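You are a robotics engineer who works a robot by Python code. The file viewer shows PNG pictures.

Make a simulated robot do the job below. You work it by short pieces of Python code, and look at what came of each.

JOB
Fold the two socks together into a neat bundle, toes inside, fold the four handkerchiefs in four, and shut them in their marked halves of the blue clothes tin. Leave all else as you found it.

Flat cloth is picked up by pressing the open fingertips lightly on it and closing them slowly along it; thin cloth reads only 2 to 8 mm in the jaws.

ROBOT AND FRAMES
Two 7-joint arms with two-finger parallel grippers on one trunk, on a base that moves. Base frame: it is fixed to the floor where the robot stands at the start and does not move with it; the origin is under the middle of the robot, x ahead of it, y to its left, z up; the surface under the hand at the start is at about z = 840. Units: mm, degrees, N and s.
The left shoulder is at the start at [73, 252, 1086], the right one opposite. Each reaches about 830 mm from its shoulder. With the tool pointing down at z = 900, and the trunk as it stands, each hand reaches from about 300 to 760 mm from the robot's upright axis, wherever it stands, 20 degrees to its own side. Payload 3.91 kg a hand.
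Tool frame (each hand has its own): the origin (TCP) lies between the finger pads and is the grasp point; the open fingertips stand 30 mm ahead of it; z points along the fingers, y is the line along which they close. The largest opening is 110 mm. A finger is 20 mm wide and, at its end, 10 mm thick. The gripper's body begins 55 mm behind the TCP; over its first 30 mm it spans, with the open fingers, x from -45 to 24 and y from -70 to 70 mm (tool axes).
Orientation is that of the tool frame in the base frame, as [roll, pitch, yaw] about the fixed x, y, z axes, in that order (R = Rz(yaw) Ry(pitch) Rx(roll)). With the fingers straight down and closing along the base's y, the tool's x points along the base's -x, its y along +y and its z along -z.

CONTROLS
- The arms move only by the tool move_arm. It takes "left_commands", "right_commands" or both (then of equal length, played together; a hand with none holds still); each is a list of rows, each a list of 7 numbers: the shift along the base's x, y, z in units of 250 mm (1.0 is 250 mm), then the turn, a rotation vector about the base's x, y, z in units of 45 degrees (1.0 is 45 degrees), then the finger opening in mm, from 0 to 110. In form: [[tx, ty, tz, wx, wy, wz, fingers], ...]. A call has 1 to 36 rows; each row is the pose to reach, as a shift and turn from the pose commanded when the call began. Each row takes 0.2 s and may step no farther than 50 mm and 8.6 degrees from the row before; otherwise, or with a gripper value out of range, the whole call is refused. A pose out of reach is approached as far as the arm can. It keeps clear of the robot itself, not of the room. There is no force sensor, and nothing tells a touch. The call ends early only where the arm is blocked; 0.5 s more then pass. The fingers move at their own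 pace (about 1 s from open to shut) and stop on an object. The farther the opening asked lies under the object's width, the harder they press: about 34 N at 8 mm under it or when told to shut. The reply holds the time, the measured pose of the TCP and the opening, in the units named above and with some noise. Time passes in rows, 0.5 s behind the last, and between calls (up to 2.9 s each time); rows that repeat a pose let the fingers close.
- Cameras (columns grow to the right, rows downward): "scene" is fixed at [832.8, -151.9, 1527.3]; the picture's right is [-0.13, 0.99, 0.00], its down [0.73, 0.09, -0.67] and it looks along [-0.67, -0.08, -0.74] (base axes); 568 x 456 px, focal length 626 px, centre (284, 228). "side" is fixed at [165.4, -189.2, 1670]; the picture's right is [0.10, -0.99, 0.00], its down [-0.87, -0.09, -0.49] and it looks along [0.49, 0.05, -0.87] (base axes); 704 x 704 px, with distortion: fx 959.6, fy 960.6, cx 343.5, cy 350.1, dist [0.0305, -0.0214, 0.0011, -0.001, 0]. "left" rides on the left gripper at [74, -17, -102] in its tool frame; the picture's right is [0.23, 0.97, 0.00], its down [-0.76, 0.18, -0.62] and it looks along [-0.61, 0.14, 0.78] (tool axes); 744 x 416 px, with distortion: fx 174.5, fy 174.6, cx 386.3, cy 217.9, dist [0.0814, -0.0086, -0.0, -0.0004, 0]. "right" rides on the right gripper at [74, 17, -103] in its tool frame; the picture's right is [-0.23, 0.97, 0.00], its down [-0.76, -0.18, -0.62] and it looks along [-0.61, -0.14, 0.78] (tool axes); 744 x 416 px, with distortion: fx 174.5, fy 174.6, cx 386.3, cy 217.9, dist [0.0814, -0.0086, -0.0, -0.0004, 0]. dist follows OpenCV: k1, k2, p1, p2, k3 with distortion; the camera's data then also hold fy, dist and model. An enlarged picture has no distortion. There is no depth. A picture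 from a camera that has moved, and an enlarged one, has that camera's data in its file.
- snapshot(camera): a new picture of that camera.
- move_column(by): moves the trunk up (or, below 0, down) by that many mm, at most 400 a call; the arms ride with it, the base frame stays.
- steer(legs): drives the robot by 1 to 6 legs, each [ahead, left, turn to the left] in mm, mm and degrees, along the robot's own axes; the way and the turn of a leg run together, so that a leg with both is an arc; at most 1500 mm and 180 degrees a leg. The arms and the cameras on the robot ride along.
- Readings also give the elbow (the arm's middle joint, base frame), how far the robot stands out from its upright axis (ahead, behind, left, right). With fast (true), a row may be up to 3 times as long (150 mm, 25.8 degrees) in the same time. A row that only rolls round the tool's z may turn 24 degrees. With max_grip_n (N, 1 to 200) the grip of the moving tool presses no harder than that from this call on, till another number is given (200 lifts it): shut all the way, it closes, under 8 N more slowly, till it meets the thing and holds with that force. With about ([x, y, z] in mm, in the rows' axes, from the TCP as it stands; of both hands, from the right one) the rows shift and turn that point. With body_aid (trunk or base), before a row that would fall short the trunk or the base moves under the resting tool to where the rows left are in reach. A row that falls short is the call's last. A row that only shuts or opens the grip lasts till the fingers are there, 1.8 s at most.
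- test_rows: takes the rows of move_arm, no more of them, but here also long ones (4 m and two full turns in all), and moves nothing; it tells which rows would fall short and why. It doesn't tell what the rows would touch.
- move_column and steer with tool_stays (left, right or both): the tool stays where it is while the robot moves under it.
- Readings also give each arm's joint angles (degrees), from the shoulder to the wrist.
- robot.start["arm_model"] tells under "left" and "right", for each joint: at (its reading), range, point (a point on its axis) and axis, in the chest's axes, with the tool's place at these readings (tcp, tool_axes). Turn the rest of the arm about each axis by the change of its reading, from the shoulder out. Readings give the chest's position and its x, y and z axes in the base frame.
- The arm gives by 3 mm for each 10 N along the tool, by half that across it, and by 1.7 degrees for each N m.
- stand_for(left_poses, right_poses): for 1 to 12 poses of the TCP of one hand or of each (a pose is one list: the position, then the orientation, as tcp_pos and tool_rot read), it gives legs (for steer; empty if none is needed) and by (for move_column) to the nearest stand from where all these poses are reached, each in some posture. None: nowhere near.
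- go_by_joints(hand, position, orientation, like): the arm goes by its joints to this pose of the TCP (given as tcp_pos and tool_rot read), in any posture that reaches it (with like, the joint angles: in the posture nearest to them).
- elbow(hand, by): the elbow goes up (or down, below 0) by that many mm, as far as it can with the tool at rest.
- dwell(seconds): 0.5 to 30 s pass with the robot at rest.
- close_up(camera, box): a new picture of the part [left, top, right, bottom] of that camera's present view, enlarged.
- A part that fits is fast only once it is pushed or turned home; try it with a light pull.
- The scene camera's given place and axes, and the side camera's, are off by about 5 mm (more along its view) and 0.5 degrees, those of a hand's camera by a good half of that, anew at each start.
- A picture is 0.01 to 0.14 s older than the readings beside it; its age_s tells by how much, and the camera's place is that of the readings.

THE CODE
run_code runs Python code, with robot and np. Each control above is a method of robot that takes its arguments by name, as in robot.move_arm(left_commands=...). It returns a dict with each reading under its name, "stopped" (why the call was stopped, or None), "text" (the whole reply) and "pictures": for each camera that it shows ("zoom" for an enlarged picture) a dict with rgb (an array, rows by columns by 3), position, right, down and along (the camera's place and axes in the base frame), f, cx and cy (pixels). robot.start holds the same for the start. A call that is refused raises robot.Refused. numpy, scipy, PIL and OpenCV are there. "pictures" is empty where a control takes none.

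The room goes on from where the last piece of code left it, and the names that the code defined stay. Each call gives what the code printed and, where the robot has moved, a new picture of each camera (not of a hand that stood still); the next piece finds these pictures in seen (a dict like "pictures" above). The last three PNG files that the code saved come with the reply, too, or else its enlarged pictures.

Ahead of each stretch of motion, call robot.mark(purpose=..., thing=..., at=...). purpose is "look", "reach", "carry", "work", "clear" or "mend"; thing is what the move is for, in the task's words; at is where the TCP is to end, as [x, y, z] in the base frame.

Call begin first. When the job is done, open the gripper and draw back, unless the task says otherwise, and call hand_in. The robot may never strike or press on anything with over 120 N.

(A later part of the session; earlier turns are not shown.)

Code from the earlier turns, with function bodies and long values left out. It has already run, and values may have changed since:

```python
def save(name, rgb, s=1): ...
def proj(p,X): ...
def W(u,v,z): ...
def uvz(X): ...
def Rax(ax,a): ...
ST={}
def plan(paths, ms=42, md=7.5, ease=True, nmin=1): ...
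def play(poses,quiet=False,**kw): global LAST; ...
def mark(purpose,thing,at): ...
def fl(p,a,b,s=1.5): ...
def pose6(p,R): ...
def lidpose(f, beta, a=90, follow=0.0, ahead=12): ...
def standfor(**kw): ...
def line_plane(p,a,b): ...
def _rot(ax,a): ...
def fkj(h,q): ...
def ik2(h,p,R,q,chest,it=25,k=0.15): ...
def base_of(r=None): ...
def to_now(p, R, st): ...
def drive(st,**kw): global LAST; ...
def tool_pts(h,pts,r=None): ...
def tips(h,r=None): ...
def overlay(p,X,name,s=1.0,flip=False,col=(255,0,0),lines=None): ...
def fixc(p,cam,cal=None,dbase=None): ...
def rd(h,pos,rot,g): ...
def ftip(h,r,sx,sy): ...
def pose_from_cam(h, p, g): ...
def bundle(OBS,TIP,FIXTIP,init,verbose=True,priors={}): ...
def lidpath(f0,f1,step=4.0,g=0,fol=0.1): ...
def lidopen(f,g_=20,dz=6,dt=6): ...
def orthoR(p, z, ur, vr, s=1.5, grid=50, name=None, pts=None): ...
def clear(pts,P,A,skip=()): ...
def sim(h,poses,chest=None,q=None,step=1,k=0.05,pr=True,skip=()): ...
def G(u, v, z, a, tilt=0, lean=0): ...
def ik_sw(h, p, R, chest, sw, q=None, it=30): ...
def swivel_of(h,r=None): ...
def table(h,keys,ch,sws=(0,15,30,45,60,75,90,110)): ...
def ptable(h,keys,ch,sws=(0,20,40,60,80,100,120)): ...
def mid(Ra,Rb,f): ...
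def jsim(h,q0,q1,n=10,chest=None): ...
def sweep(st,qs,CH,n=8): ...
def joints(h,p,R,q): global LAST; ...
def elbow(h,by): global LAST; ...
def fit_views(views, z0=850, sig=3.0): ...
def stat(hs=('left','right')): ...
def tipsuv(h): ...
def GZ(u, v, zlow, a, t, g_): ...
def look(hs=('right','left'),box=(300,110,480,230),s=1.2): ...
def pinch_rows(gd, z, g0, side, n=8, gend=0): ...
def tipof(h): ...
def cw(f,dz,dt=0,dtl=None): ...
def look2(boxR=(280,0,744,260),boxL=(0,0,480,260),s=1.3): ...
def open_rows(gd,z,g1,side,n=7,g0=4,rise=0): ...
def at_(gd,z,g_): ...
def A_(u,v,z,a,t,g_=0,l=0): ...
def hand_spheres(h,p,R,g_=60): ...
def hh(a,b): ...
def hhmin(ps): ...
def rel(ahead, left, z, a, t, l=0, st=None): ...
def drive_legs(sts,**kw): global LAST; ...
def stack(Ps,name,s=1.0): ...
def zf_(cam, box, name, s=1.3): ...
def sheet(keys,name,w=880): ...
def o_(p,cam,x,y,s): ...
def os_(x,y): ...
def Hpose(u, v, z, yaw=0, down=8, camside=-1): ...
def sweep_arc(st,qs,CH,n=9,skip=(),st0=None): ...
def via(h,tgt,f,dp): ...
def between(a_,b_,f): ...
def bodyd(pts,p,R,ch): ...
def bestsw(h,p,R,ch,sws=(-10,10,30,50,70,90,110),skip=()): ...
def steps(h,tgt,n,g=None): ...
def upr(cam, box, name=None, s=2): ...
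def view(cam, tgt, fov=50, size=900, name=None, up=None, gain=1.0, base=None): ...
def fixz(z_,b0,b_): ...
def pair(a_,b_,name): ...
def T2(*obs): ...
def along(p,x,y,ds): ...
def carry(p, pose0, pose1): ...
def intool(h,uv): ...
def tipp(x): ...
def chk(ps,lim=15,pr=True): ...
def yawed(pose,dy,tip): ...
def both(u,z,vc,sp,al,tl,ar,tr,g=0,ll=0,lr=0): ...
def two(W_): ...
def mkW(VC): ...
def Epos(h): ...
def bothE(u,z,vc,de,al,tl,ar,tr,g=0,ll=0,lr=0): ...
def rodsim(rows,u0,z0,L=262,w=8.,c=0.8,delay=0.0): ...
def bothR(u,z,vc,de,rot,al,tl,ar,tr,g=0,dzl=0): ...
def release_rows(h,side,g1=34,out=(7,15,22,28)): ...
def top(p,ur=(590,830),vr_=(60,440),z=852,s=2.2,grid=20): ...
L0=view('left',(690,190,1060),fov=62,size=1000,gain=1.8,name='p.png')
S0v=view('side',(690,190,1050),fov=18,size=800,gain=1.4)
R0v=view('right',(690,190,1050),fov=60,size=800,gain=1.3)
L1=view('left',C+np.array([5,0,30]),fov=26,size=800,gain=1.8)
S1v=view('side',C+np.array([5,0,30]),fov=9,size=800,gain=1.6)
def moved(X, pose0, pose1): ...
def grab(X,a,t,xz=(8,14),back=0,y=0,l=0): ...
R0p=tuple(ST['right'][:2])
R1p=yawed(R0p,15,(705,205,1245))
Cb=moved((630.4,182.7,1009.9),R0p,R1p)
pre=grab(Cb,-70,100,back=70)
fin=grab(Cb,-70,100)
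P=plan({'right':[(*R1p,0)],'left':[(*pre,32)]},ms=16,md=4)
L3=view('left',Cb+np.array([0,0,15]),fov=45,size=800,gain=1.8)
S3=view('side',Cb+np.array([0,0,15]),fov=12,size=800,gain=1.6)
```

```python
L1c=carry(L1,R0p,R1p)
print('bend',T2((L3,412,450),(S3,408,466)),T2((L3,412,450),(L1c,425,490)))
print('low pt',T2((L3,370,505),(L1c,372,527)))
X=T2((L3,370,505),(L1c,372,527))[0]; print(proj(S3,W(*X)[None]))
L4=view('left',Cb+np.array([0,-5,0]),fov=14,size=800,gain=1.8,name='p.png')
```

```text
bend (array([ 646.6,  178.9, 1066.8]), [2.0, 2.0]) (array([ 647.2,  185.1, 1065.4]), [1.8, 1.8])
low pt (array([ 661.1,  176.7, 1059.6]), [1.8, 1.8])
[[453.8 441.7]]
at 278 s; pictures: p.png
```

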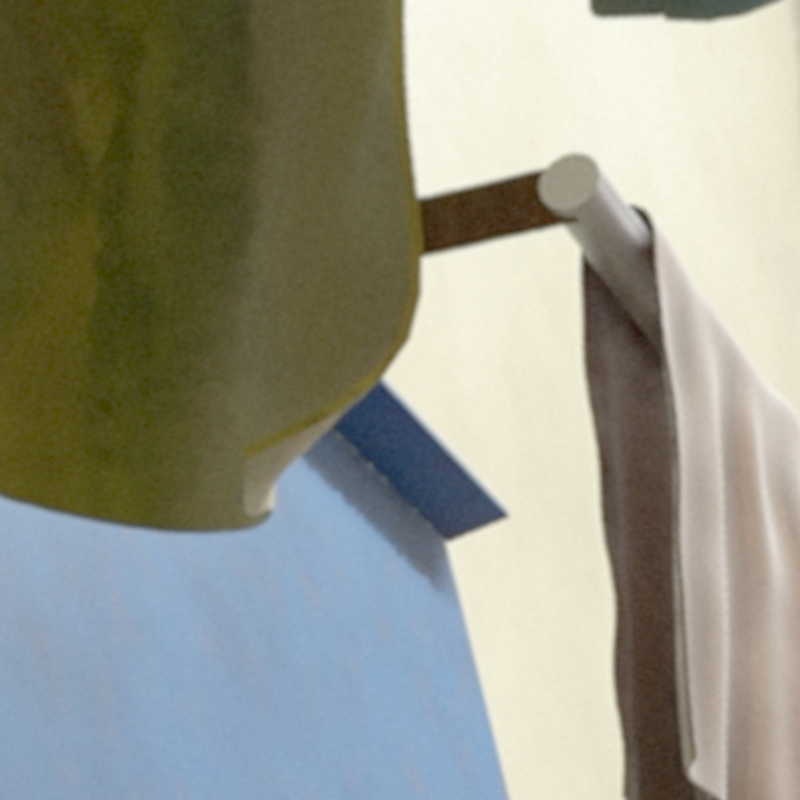

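```python
Cb=np.array([649,181,1066.])
fin=grab(Cb,-70,100,xz=(6,13))
rows=plan({'left':[(*fin,32)]},ms=18)['left']+[(*fin,20.),(*fin,8.),(*fin,0.)]
if chk({'left':rows}):
    play({'left':rows},quiet=True,max_grip_n=25); stat()
L3=view('left',Cb+np.array([0,0,15]),fov=45,size=800,gain=1.8)
S3=view('side',Cb+np.array([0,0,15]),fov=12,size=800,gain=1.6)
pair(L3,S3,'p.png')
```

```text
left clear (96, 'cab', 'fa', 4) margin 20 err 0.0 body 71 q [ 20.  -3. -11. 101.  88. -62. -68.] elb [289. 403. 941.]
rows 9 hand-hand 158
left tip [ 655.5  166.2 1075. ] tip-cmd [ 1.1 -0.   0.2] (95, 'cab', 'fa') sw -1 g 1.9
right tip [ 705.7  205.5 1244.9] tip-cmd [ 0.7  0.5 -0.1] (91, 'lid7', 'hand') sw 73 g 10.4
at 281 s; pictures: scene, left, side, p.png
```

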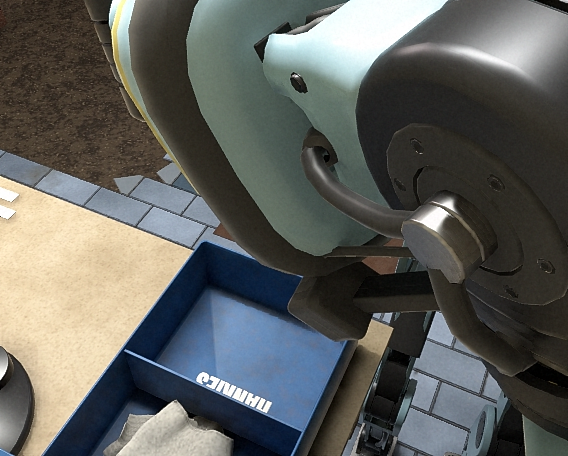

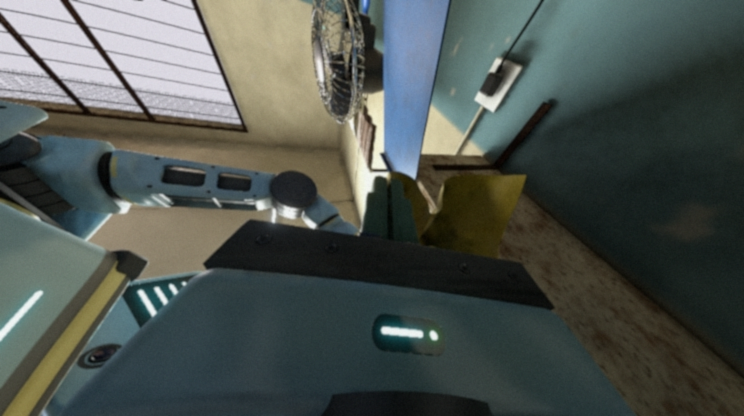

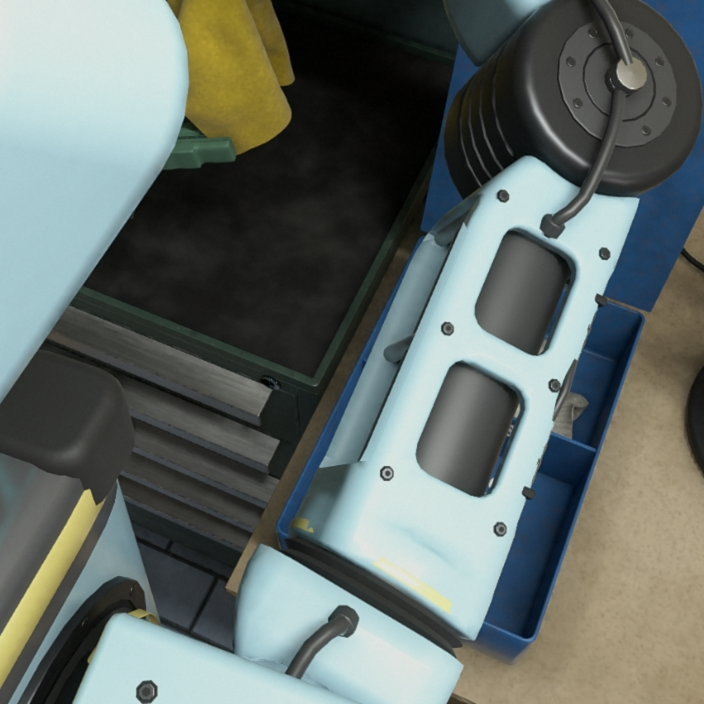

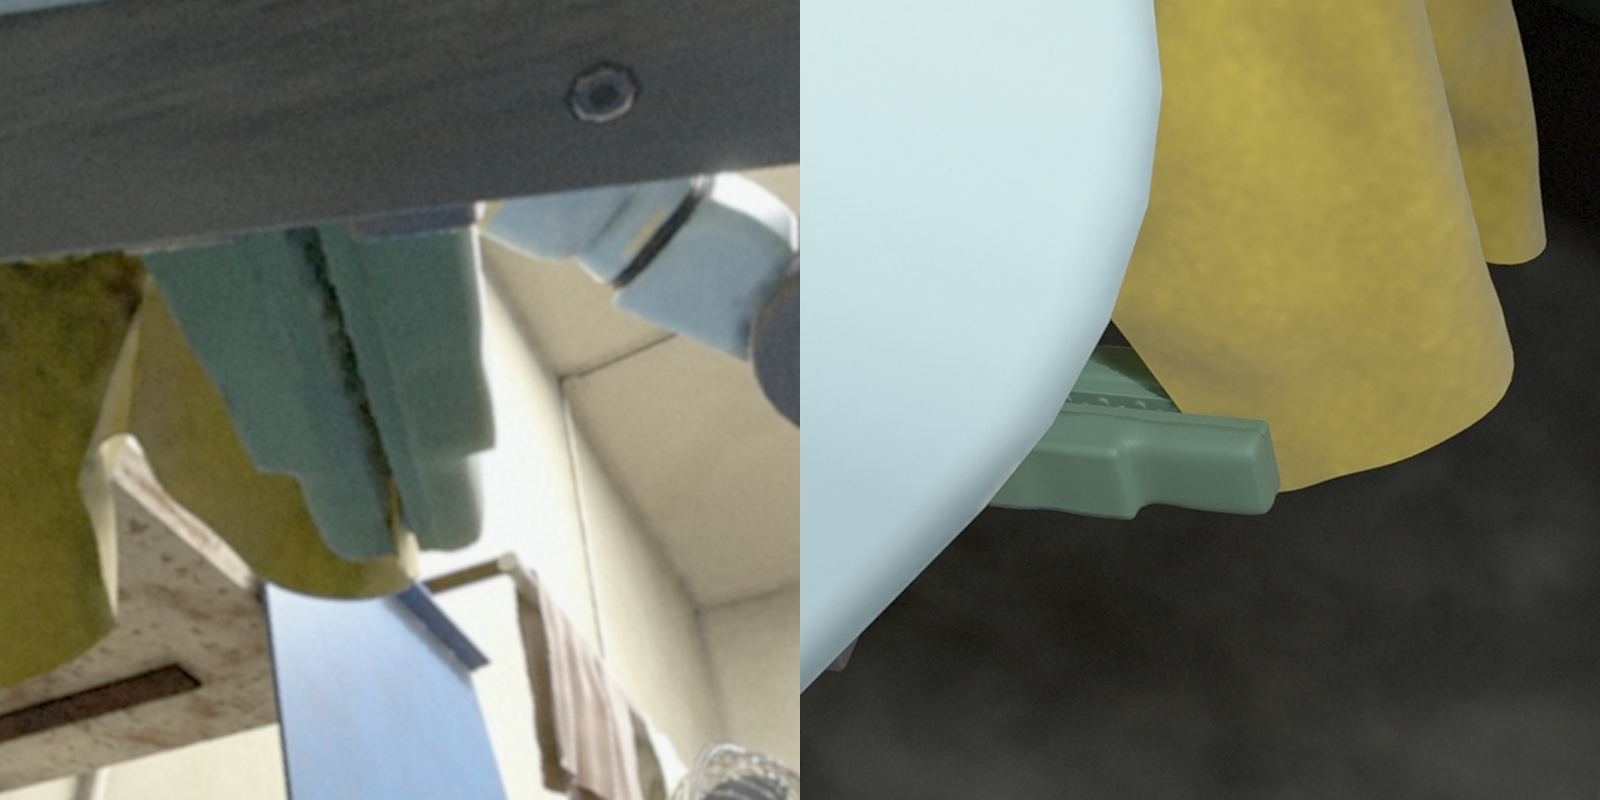

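```python
Lw=[(*G(660,235,1115,-56,90),0),(*G(675,290,1185,-42,78),0),(*G(690,320,1235,-32,74),0)]
Rw=[(*G(712,175,1235,92,28),0),(*G(712,160,1200,76,40),0),(*G(705,175,1165,62,55),0)]
P=plan({'left':Lw,'right':Rw},ms=28,md=7)
print([round(np.linalg.norm(tipp(a_)-tipp(b_))) for a_,b_ in zip(P['left'],P['right'])])
S0={h:list(ST[h]) for h in ST}
for h in P: ST[h]=list(P[h][-1])
op={'left':[tuple(ST['left'])]*2,'right':[(*ST['right'][:2],22.),(*ST['right'][:2],34.)]}
ST['right'][2]=34.
P2=plan({'left':[(*G(692,325,1255,-30,72),0),(*G(695,330,1270,-28,72),0)],'right':[(*G(675,140,1135,55,68),34),(*G(640,165,1075,48,86),34)]},ms=28,md=7)
ST.update(S0)
PP={h:P[h]+op[h]+P2[h] for h in P}
ok=chk(PP)
```

```text
[171, 154, 145, 137, 126, 124, 133, 137, 144, 155, 162]
left clear (106, 'cab', 'fa', 0) margin 14 err 0.0 body 78 q [ 52.   8.  -7. 128.  34. -95.   5.] elb [ 434.  479. 1043.]
right clear (45, 'lid7', 'hand', 7) margin 14 err 0.0 body 185 q [ 32.  40. -51. 129.  -1. -30.  45.] elb [ 368. -271. 1021.]
rows 20 hand-hand 86
at 281 s; pictures: none, as the robot has not moved
```

```python
if ok:
    mark('mend','yellow handkerchief',PP['right'][-1][0])
    play(PP,quiet=True); stat()
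```

```text
left tip [ 696.4  330.4 1270.3] tip-cmd [1.4 0.4 0.3] (115, 'rpost', 'ua') sw 9 g 1.9
right tip [ 640.3  165.  1075.6] tip-cmd [ 0.3 -0.   0.6] (52, 'tin', 'fa') sw 53 g 34.3
at 286 s; pictures: scene, right, left, side
```

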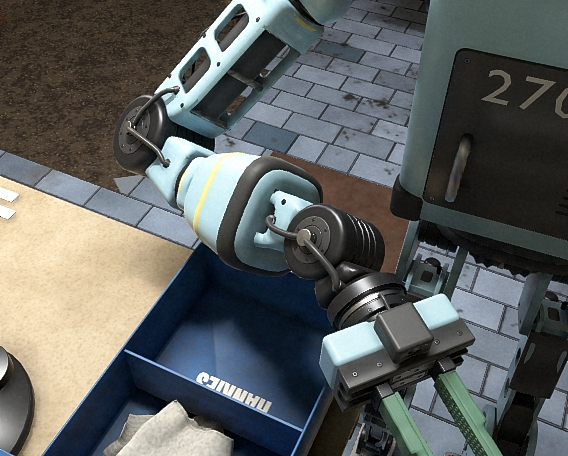

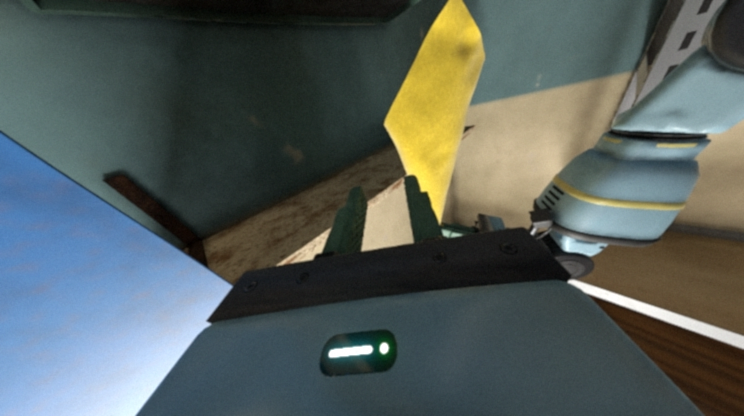

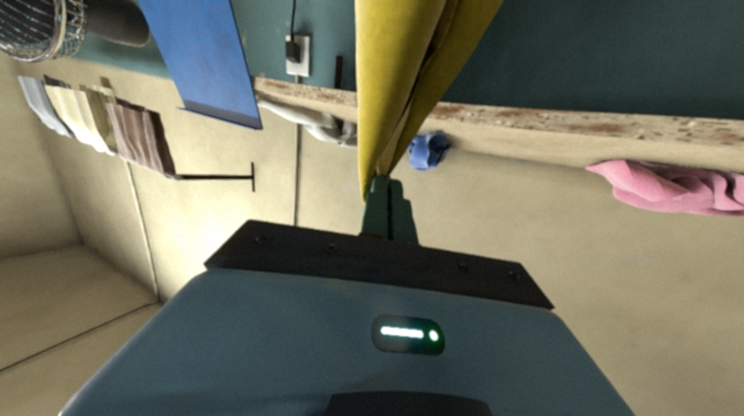

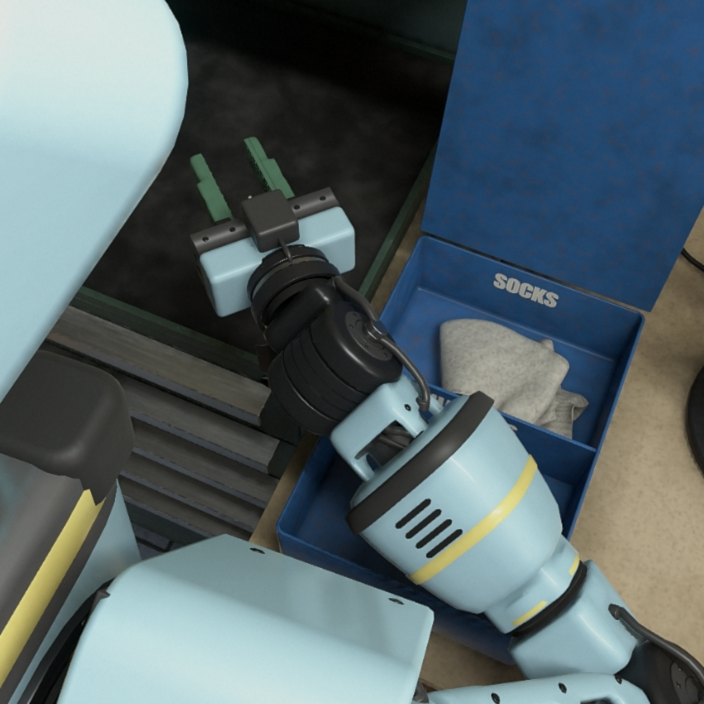

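```python
def look3(tgt,fr=75,fs=24,fl_=70):
    R_=view('right',tgt,fov=fr,size=900,gain=1.6); S_=view('side',tgt,fov=fs,size=900,gain=1.4); L_=view('left',tgt,fov=fl_,size=900,gain=1.4)
    save('r.png',R_['rgb']); pair(S_,L_,'p.png'); return R_,S_,L_
Rv,Sv,Lv=look3((700,320,1090),90)
```

```text
at 290 s; pictures: r.png, p.png
```

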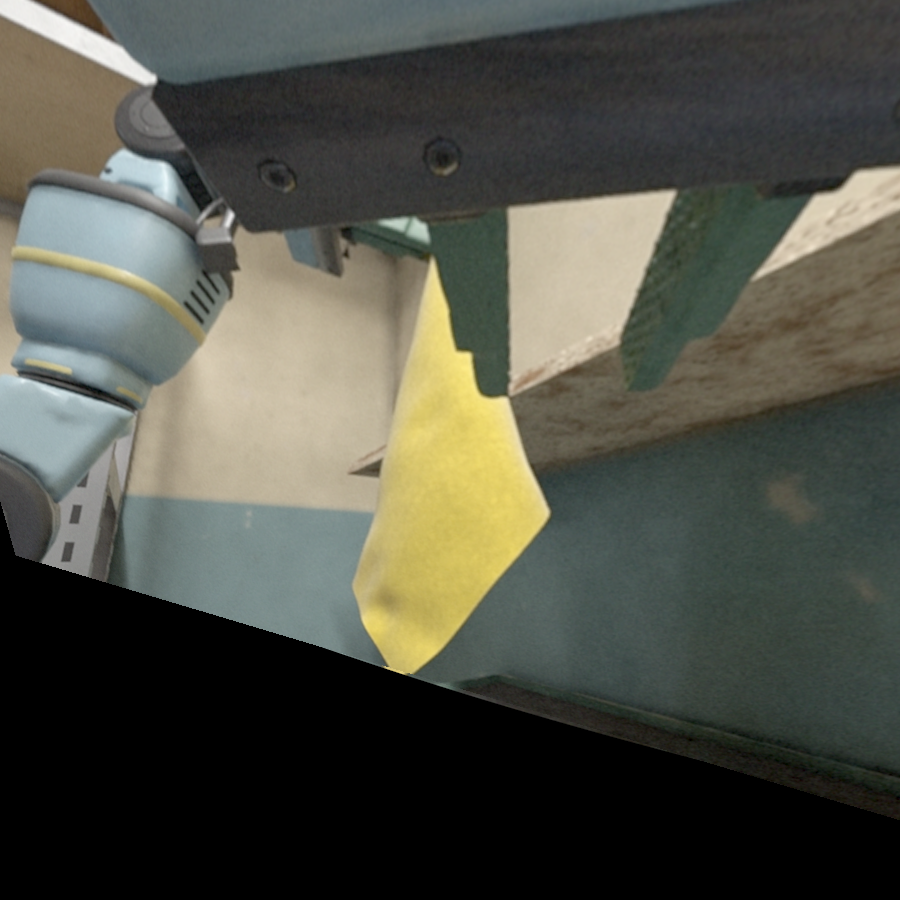

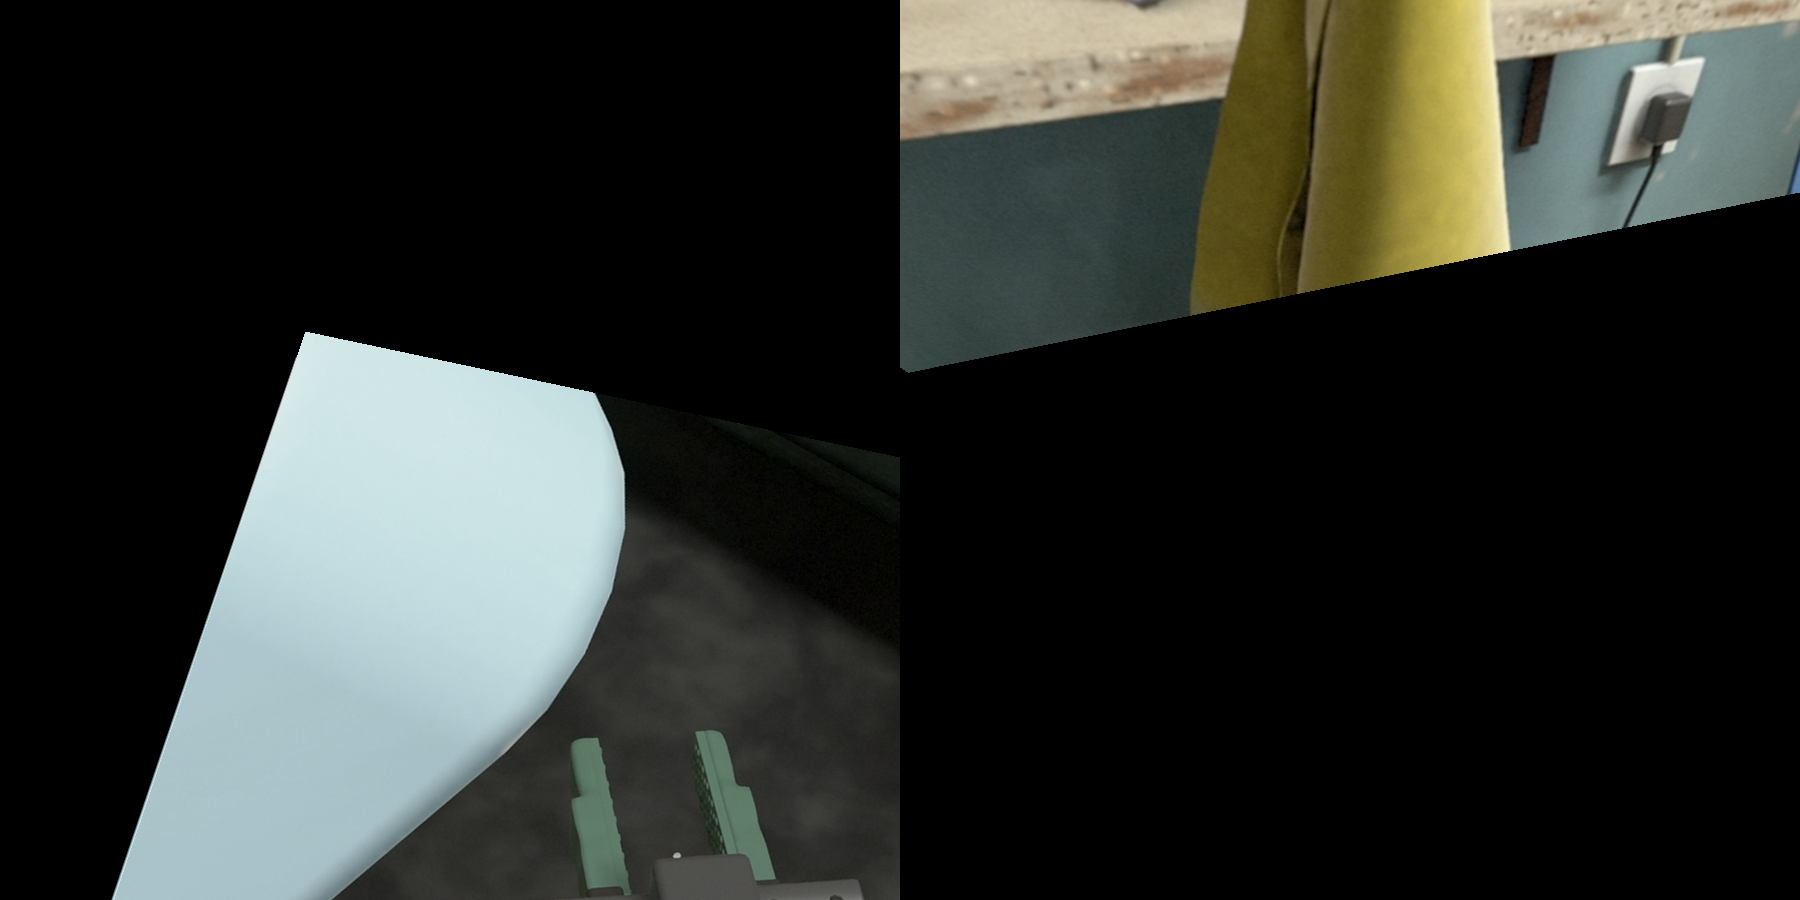

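```python
a0=view('left',(700,328,1235),fov=60,size=900,gain=1.4)
a1=view('right',(697,330,1200),fov=35,size=900,gain=1.2)
pair(a0,a1,'p.png')
print(along(Rv,550,513,[260,290,320,350,380]))
for X in along(Rv,550,513,[260,290,320,350,380]): print(X,np.linalg.norm(X-np.array([696,330,1270])).round())
```

```text
[array([ 722.,  252., 1042.]), array([ 744.,  273., 1045.]), array([ 765.,  293., 1049.]), array([ 787.,  313., 1052.]), array([ 809.,  334., 1056.])]
[ 722.  252. 1042.] 242.0
[ 744.  273. 1045.] 237.0
[ 765.  293. 1049.] 234.0
[ 787.  313. 1052.] 237.0
[ 809.  334. 1056.] 242.0
at 290 s; pictures: p.png
```

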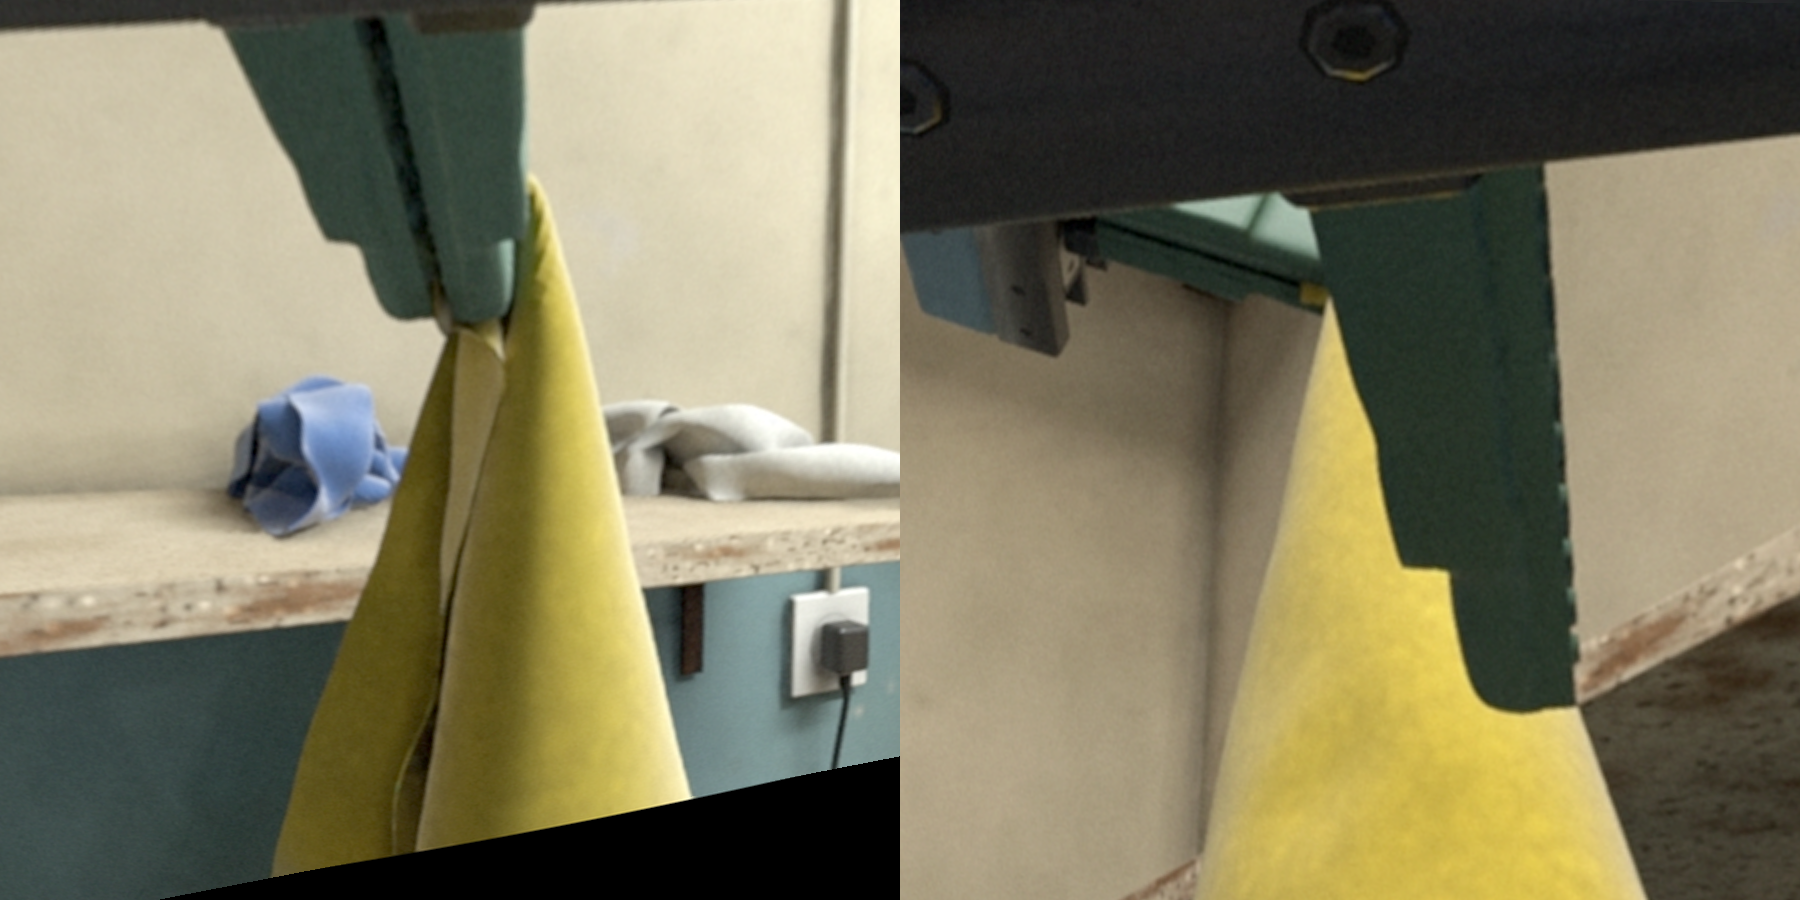

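```python
def GR(u,v,z,a,t,roll,l=0):
    R=G(u,v,z,a,t,l)[1]*Rax([0,0,1],roll); return W(u,v,z)-R.as_matrix()[:,2]*30,R
P=plan({'left':[(*GR(695,330,1270,-28,76,85),0)]},md=8)
if chk(P):
    mark('mend','yellow handkerchief',P['left'][-1][0])
    play(P,quiet=True); stat()
```

```text
left clear (-14, 'rb3', 'ua', 11) margin 14 err 0.0 body 210 q [ 55.  32. -23. 130.  41. -74. -60.] elb [ 406.  600. 1086.]
rows 12 hand-hand 201
at 290 s; pictures: none, as the robot has not moved
```

```python
def look2(tgt,fr=75,fl_=80,tl=None):
    R_=view('right',tgt,fov=fr,size=900,gain=1.4); L_=view('left',tgt if tl is None else tl,fov=fl_,size=900,gain=1.5)
    pair(R_,L_,'p.png'); return R_,L_
Rv,Lv=look2((700,320,1090),70,80,(700,320,1130))
```

```text
at 290 s; pictures: p.png
```

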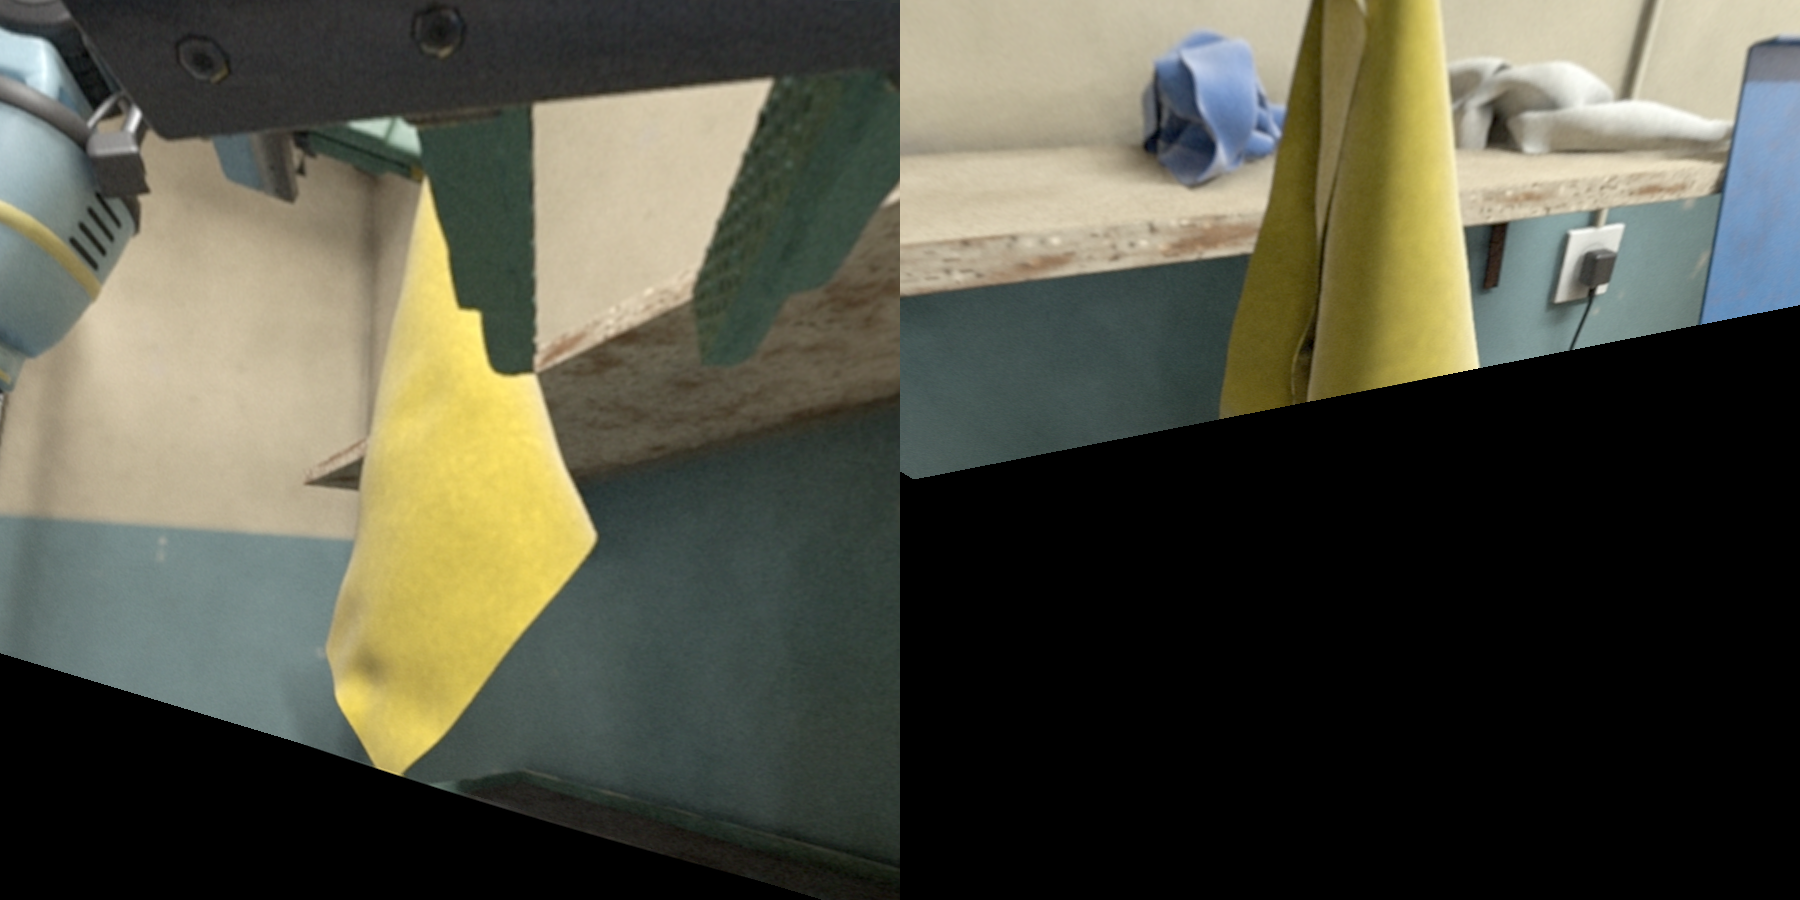

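```python
for tgt in [(700,290,1270,-15,76,80),(710,270,1270,-15,76,80),(720,280,1270,-25,76,80),(720,280,1270,-5,76,80)]:
    P=plan({'left':[(*GR(*tgt),0)]},md=8); print(tgt); chk(P)
```

```text
(700, 290, 1270, -15, 76, 80)
left clear (28, 'rb3', 'ua', 10) margin 13 err 0.0 body 181 q [ 63.  24. -38. 131.  19. -87. -39.] elb [ 447.  557. 1104.]
rows 11 hand-hand 177
(710, 270, 1270, -15, 76, 80)
left clear (43, 'rpost', 'ua', 10) margin 16 err 0.0 body 189 q [ 65.  22. -41. 128.  17. -87. -38.] elb [ 457.  542. 1108.]
rows 11 hand-hand 165
(720, 280, 1270, -25, 76, 80)
left clear (26, 'rb3', 'ua', 10) margin 16 err 0.0 body 210 q [ 61.  24. -33. 125.  30. -76. -50.] elb [ 440.  559. 1095.]
rows 11 hand-hand 183
(720, 280, 1270, -5, 76, 80)
left clear (54, 'rb3', 'ua', 10) margin 16 err 0.0 body 191 q [ 69.  20. -47. 125.   9. -94. -31.] elb [ 469.  531. 1124.]
rows 11 hand-hand 160
at 290 s; pictures: none, as the robot has not moved
```

```python
P=plan({'left':[(*GR(712,275,1270,-15,76,80),0)]},md=8)
if chk(P):
    mark('mend','yellow handkerchief',P['left'][-1][0])
    play(P,quiet=True); stat()
```

```text
left clear (40, 'rpost', 'ua', 10) margin 16 err 0.0 body 192 q [ 65.  22. -40. 127.  17. -86. -39.] elb [ 455.  545. 1107.]
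rows 11 hand-hand 168
left tip [ 713.7  275.5 1270. ] tip-cmd [ 1.7  0.5 -0. ] (40, 'rpost', 'ua') sw 45 g 1.9
right tip [ 640.4  165.3 1075.2] tip-cmd [0.4 0.3 0.2] (52, 'tin', 'fa') sw 53 g 34.3
at 293 s; pictures: scene, left, side
```

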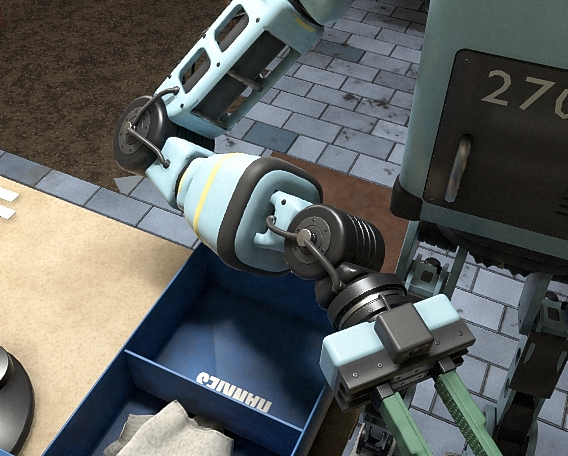

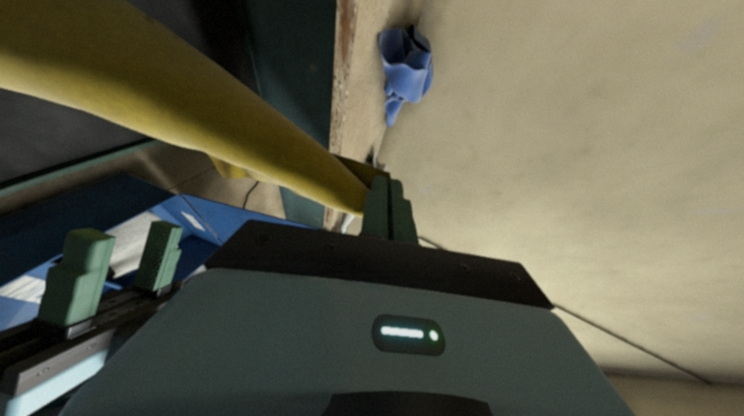

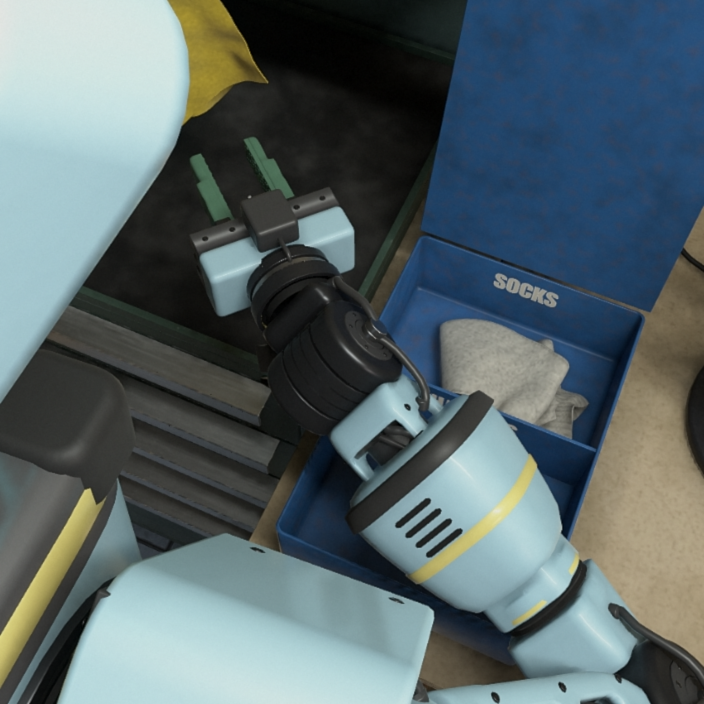

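```python
Rv,Lv=look2((712,275,1090),80,80,(712,275,1130))
Sv=view('side',(712,275,1050),fov=20,size=800,gain=1.4,name='s.png')
```

```text
at 297 s; pictures: p.png, s.png
```

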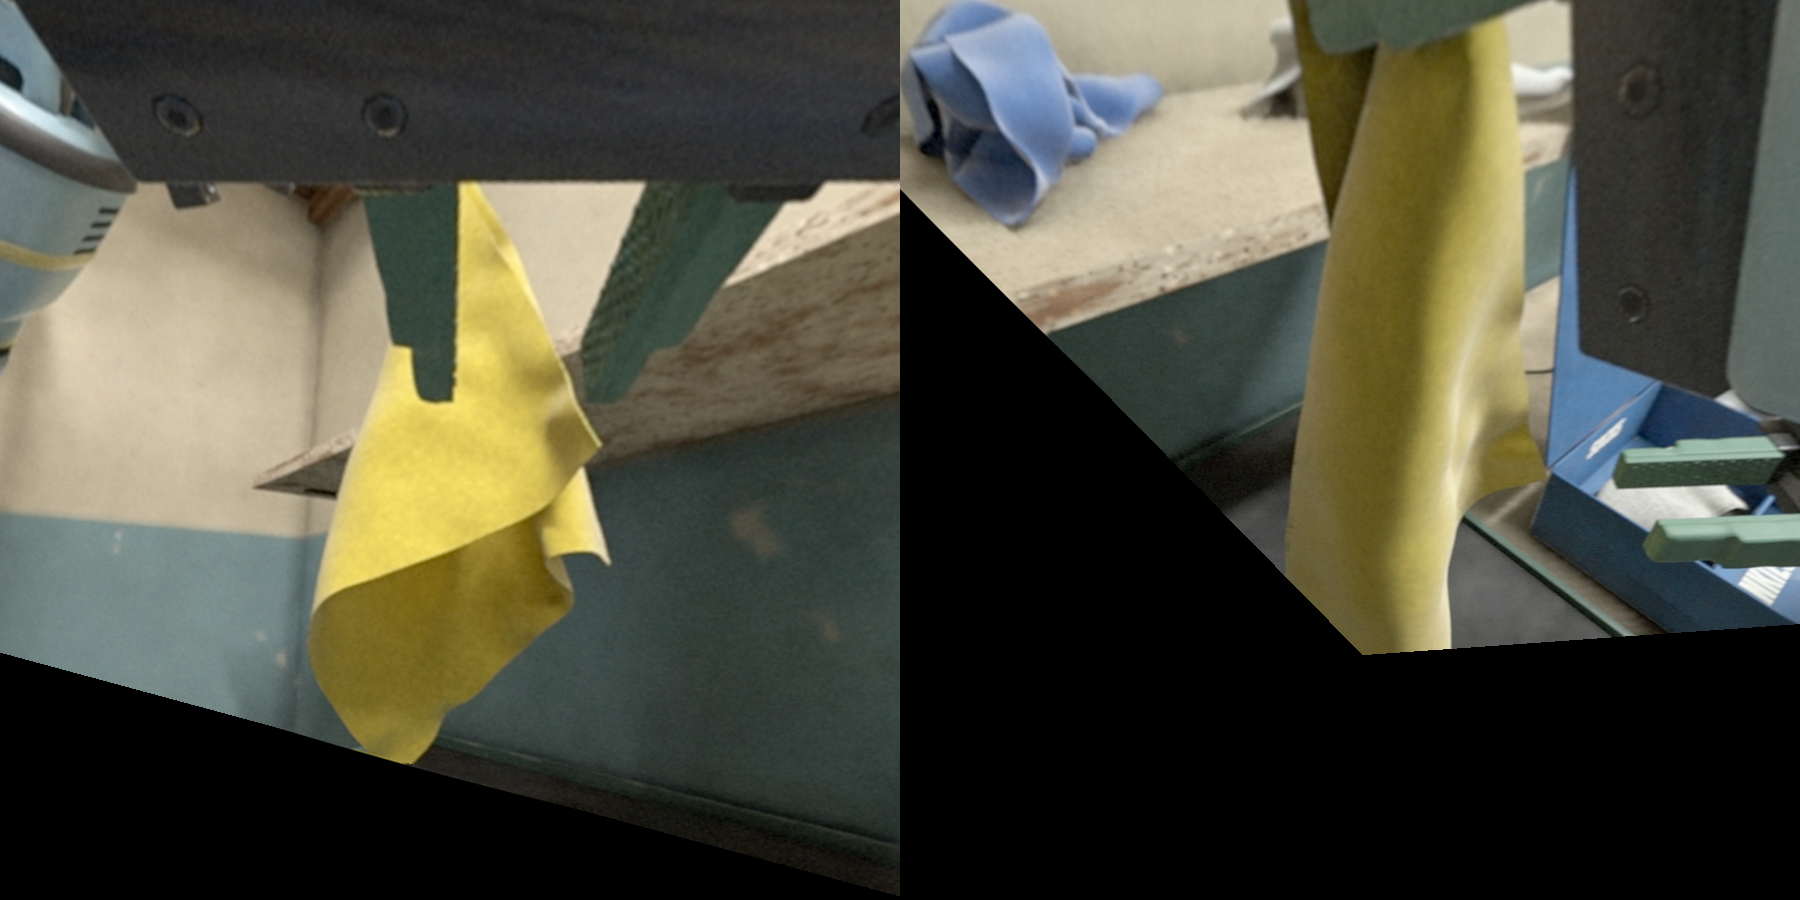

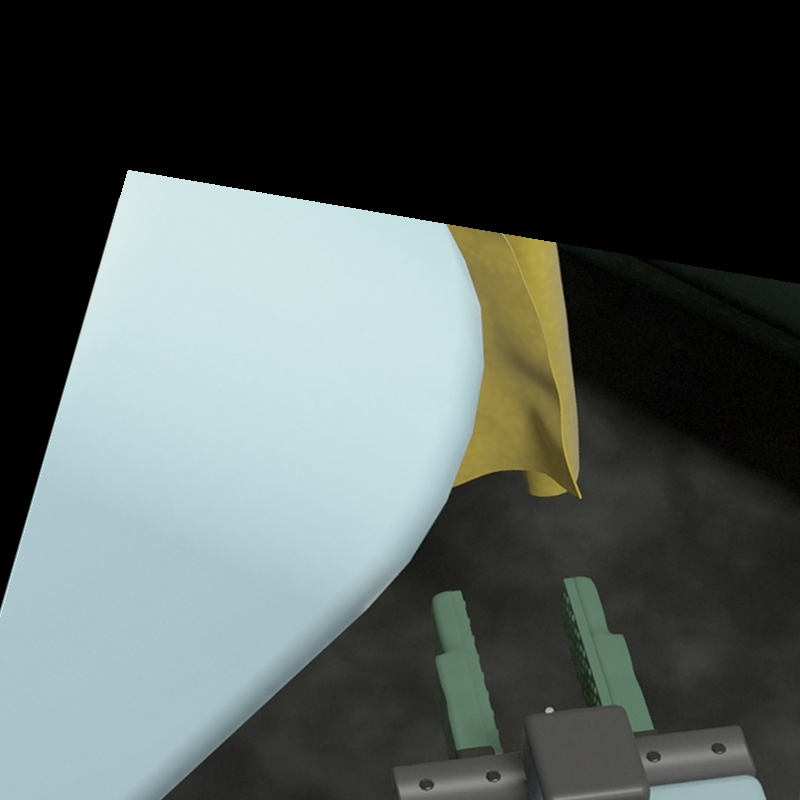

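```python
A_c,e=T2((Rv,602,446),(Lv,649,470),(Sv,581,497)); print(A_c,e)
R1=view('right',A_c+[0,10,10],fov=30,size=800,gain=1.2); L1=view('left',A_c+[0,10,10],fov=24,size=800,gain=1.5); S1=view('side',A_c+[0,10,10],fov=7,size=800,gain=1.6)
pair(R1,L1,'p.png'); save('s.png',S1['rgb'])
```

```text
[ 685.1  170.4 1071.6] [8.5, 9.8, 10.1]
at 299 s; pictures: p.png, s.png
```

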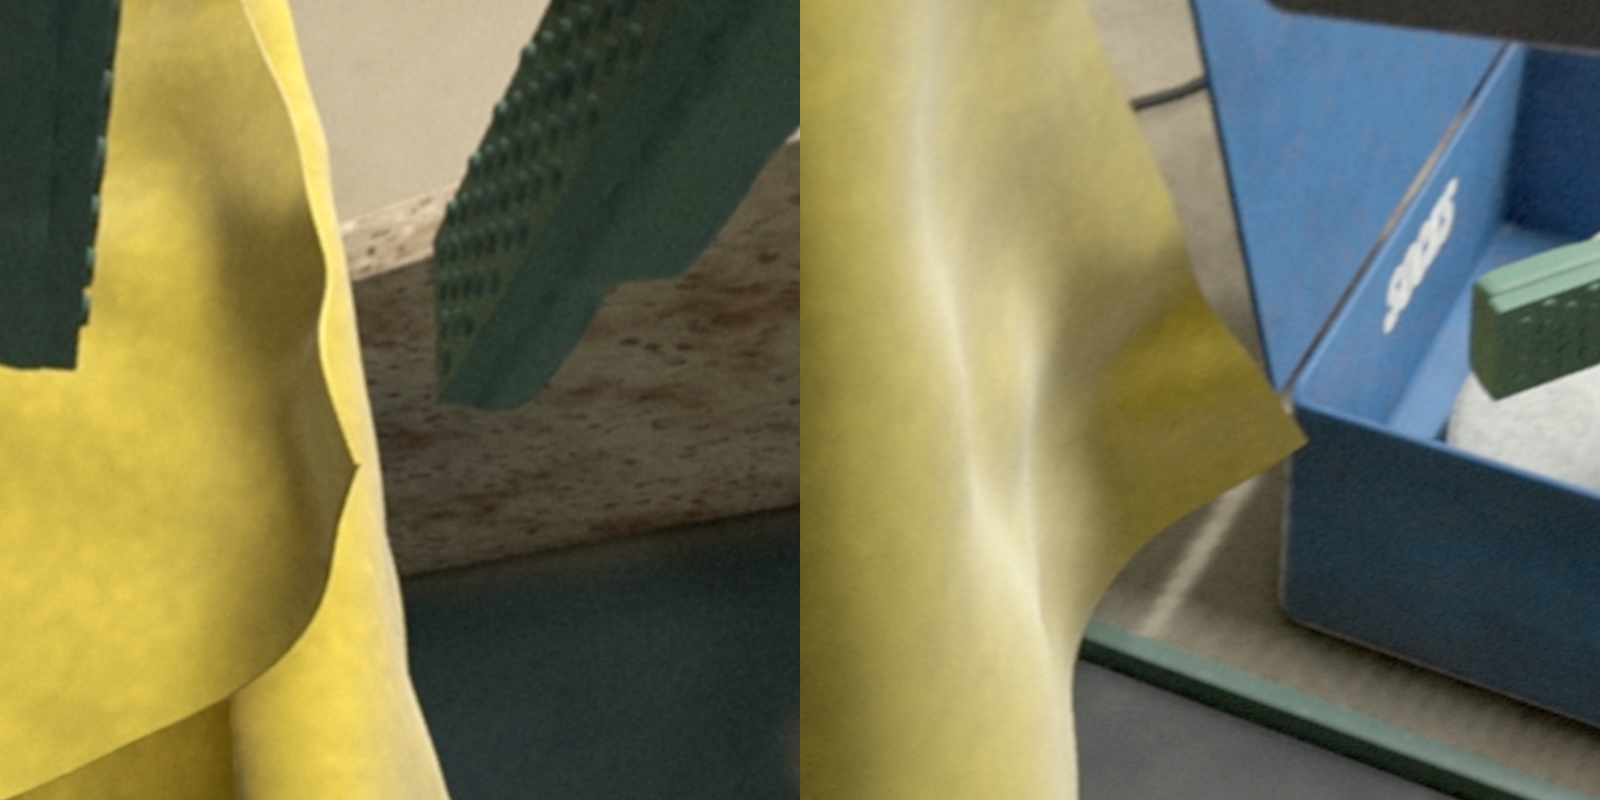

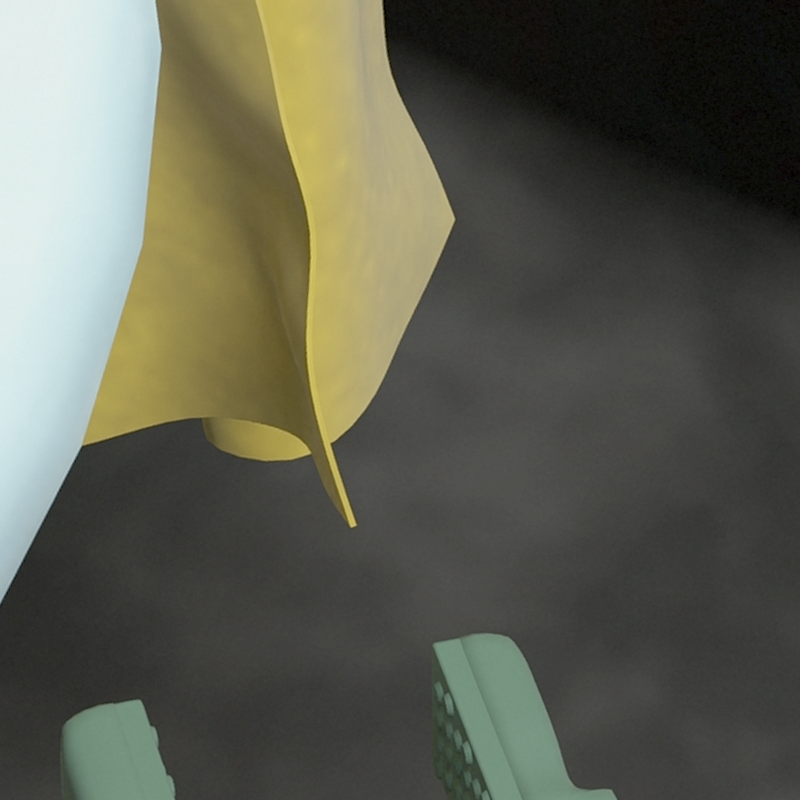

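```python
A_c,e=T2((R1,358,465),(L1,508,440),(S1,353,526)); print(A_c,e)
R1=view('right',A_c,fov=30,size=800,gain=1.2); L1=view('left',A_c,fov=24,size=800,gain=1.5); S1=view('side',A_c,fov=7,size=800,gain=1.6)
pair(R1,L1,'p.png'); save('s.png',S1['rgb'])
```

```text
[ 670.7  176.4 1071.4] [3.5, 3.5, 2.1]
at 299 s; pictures: p.png, s.png
```

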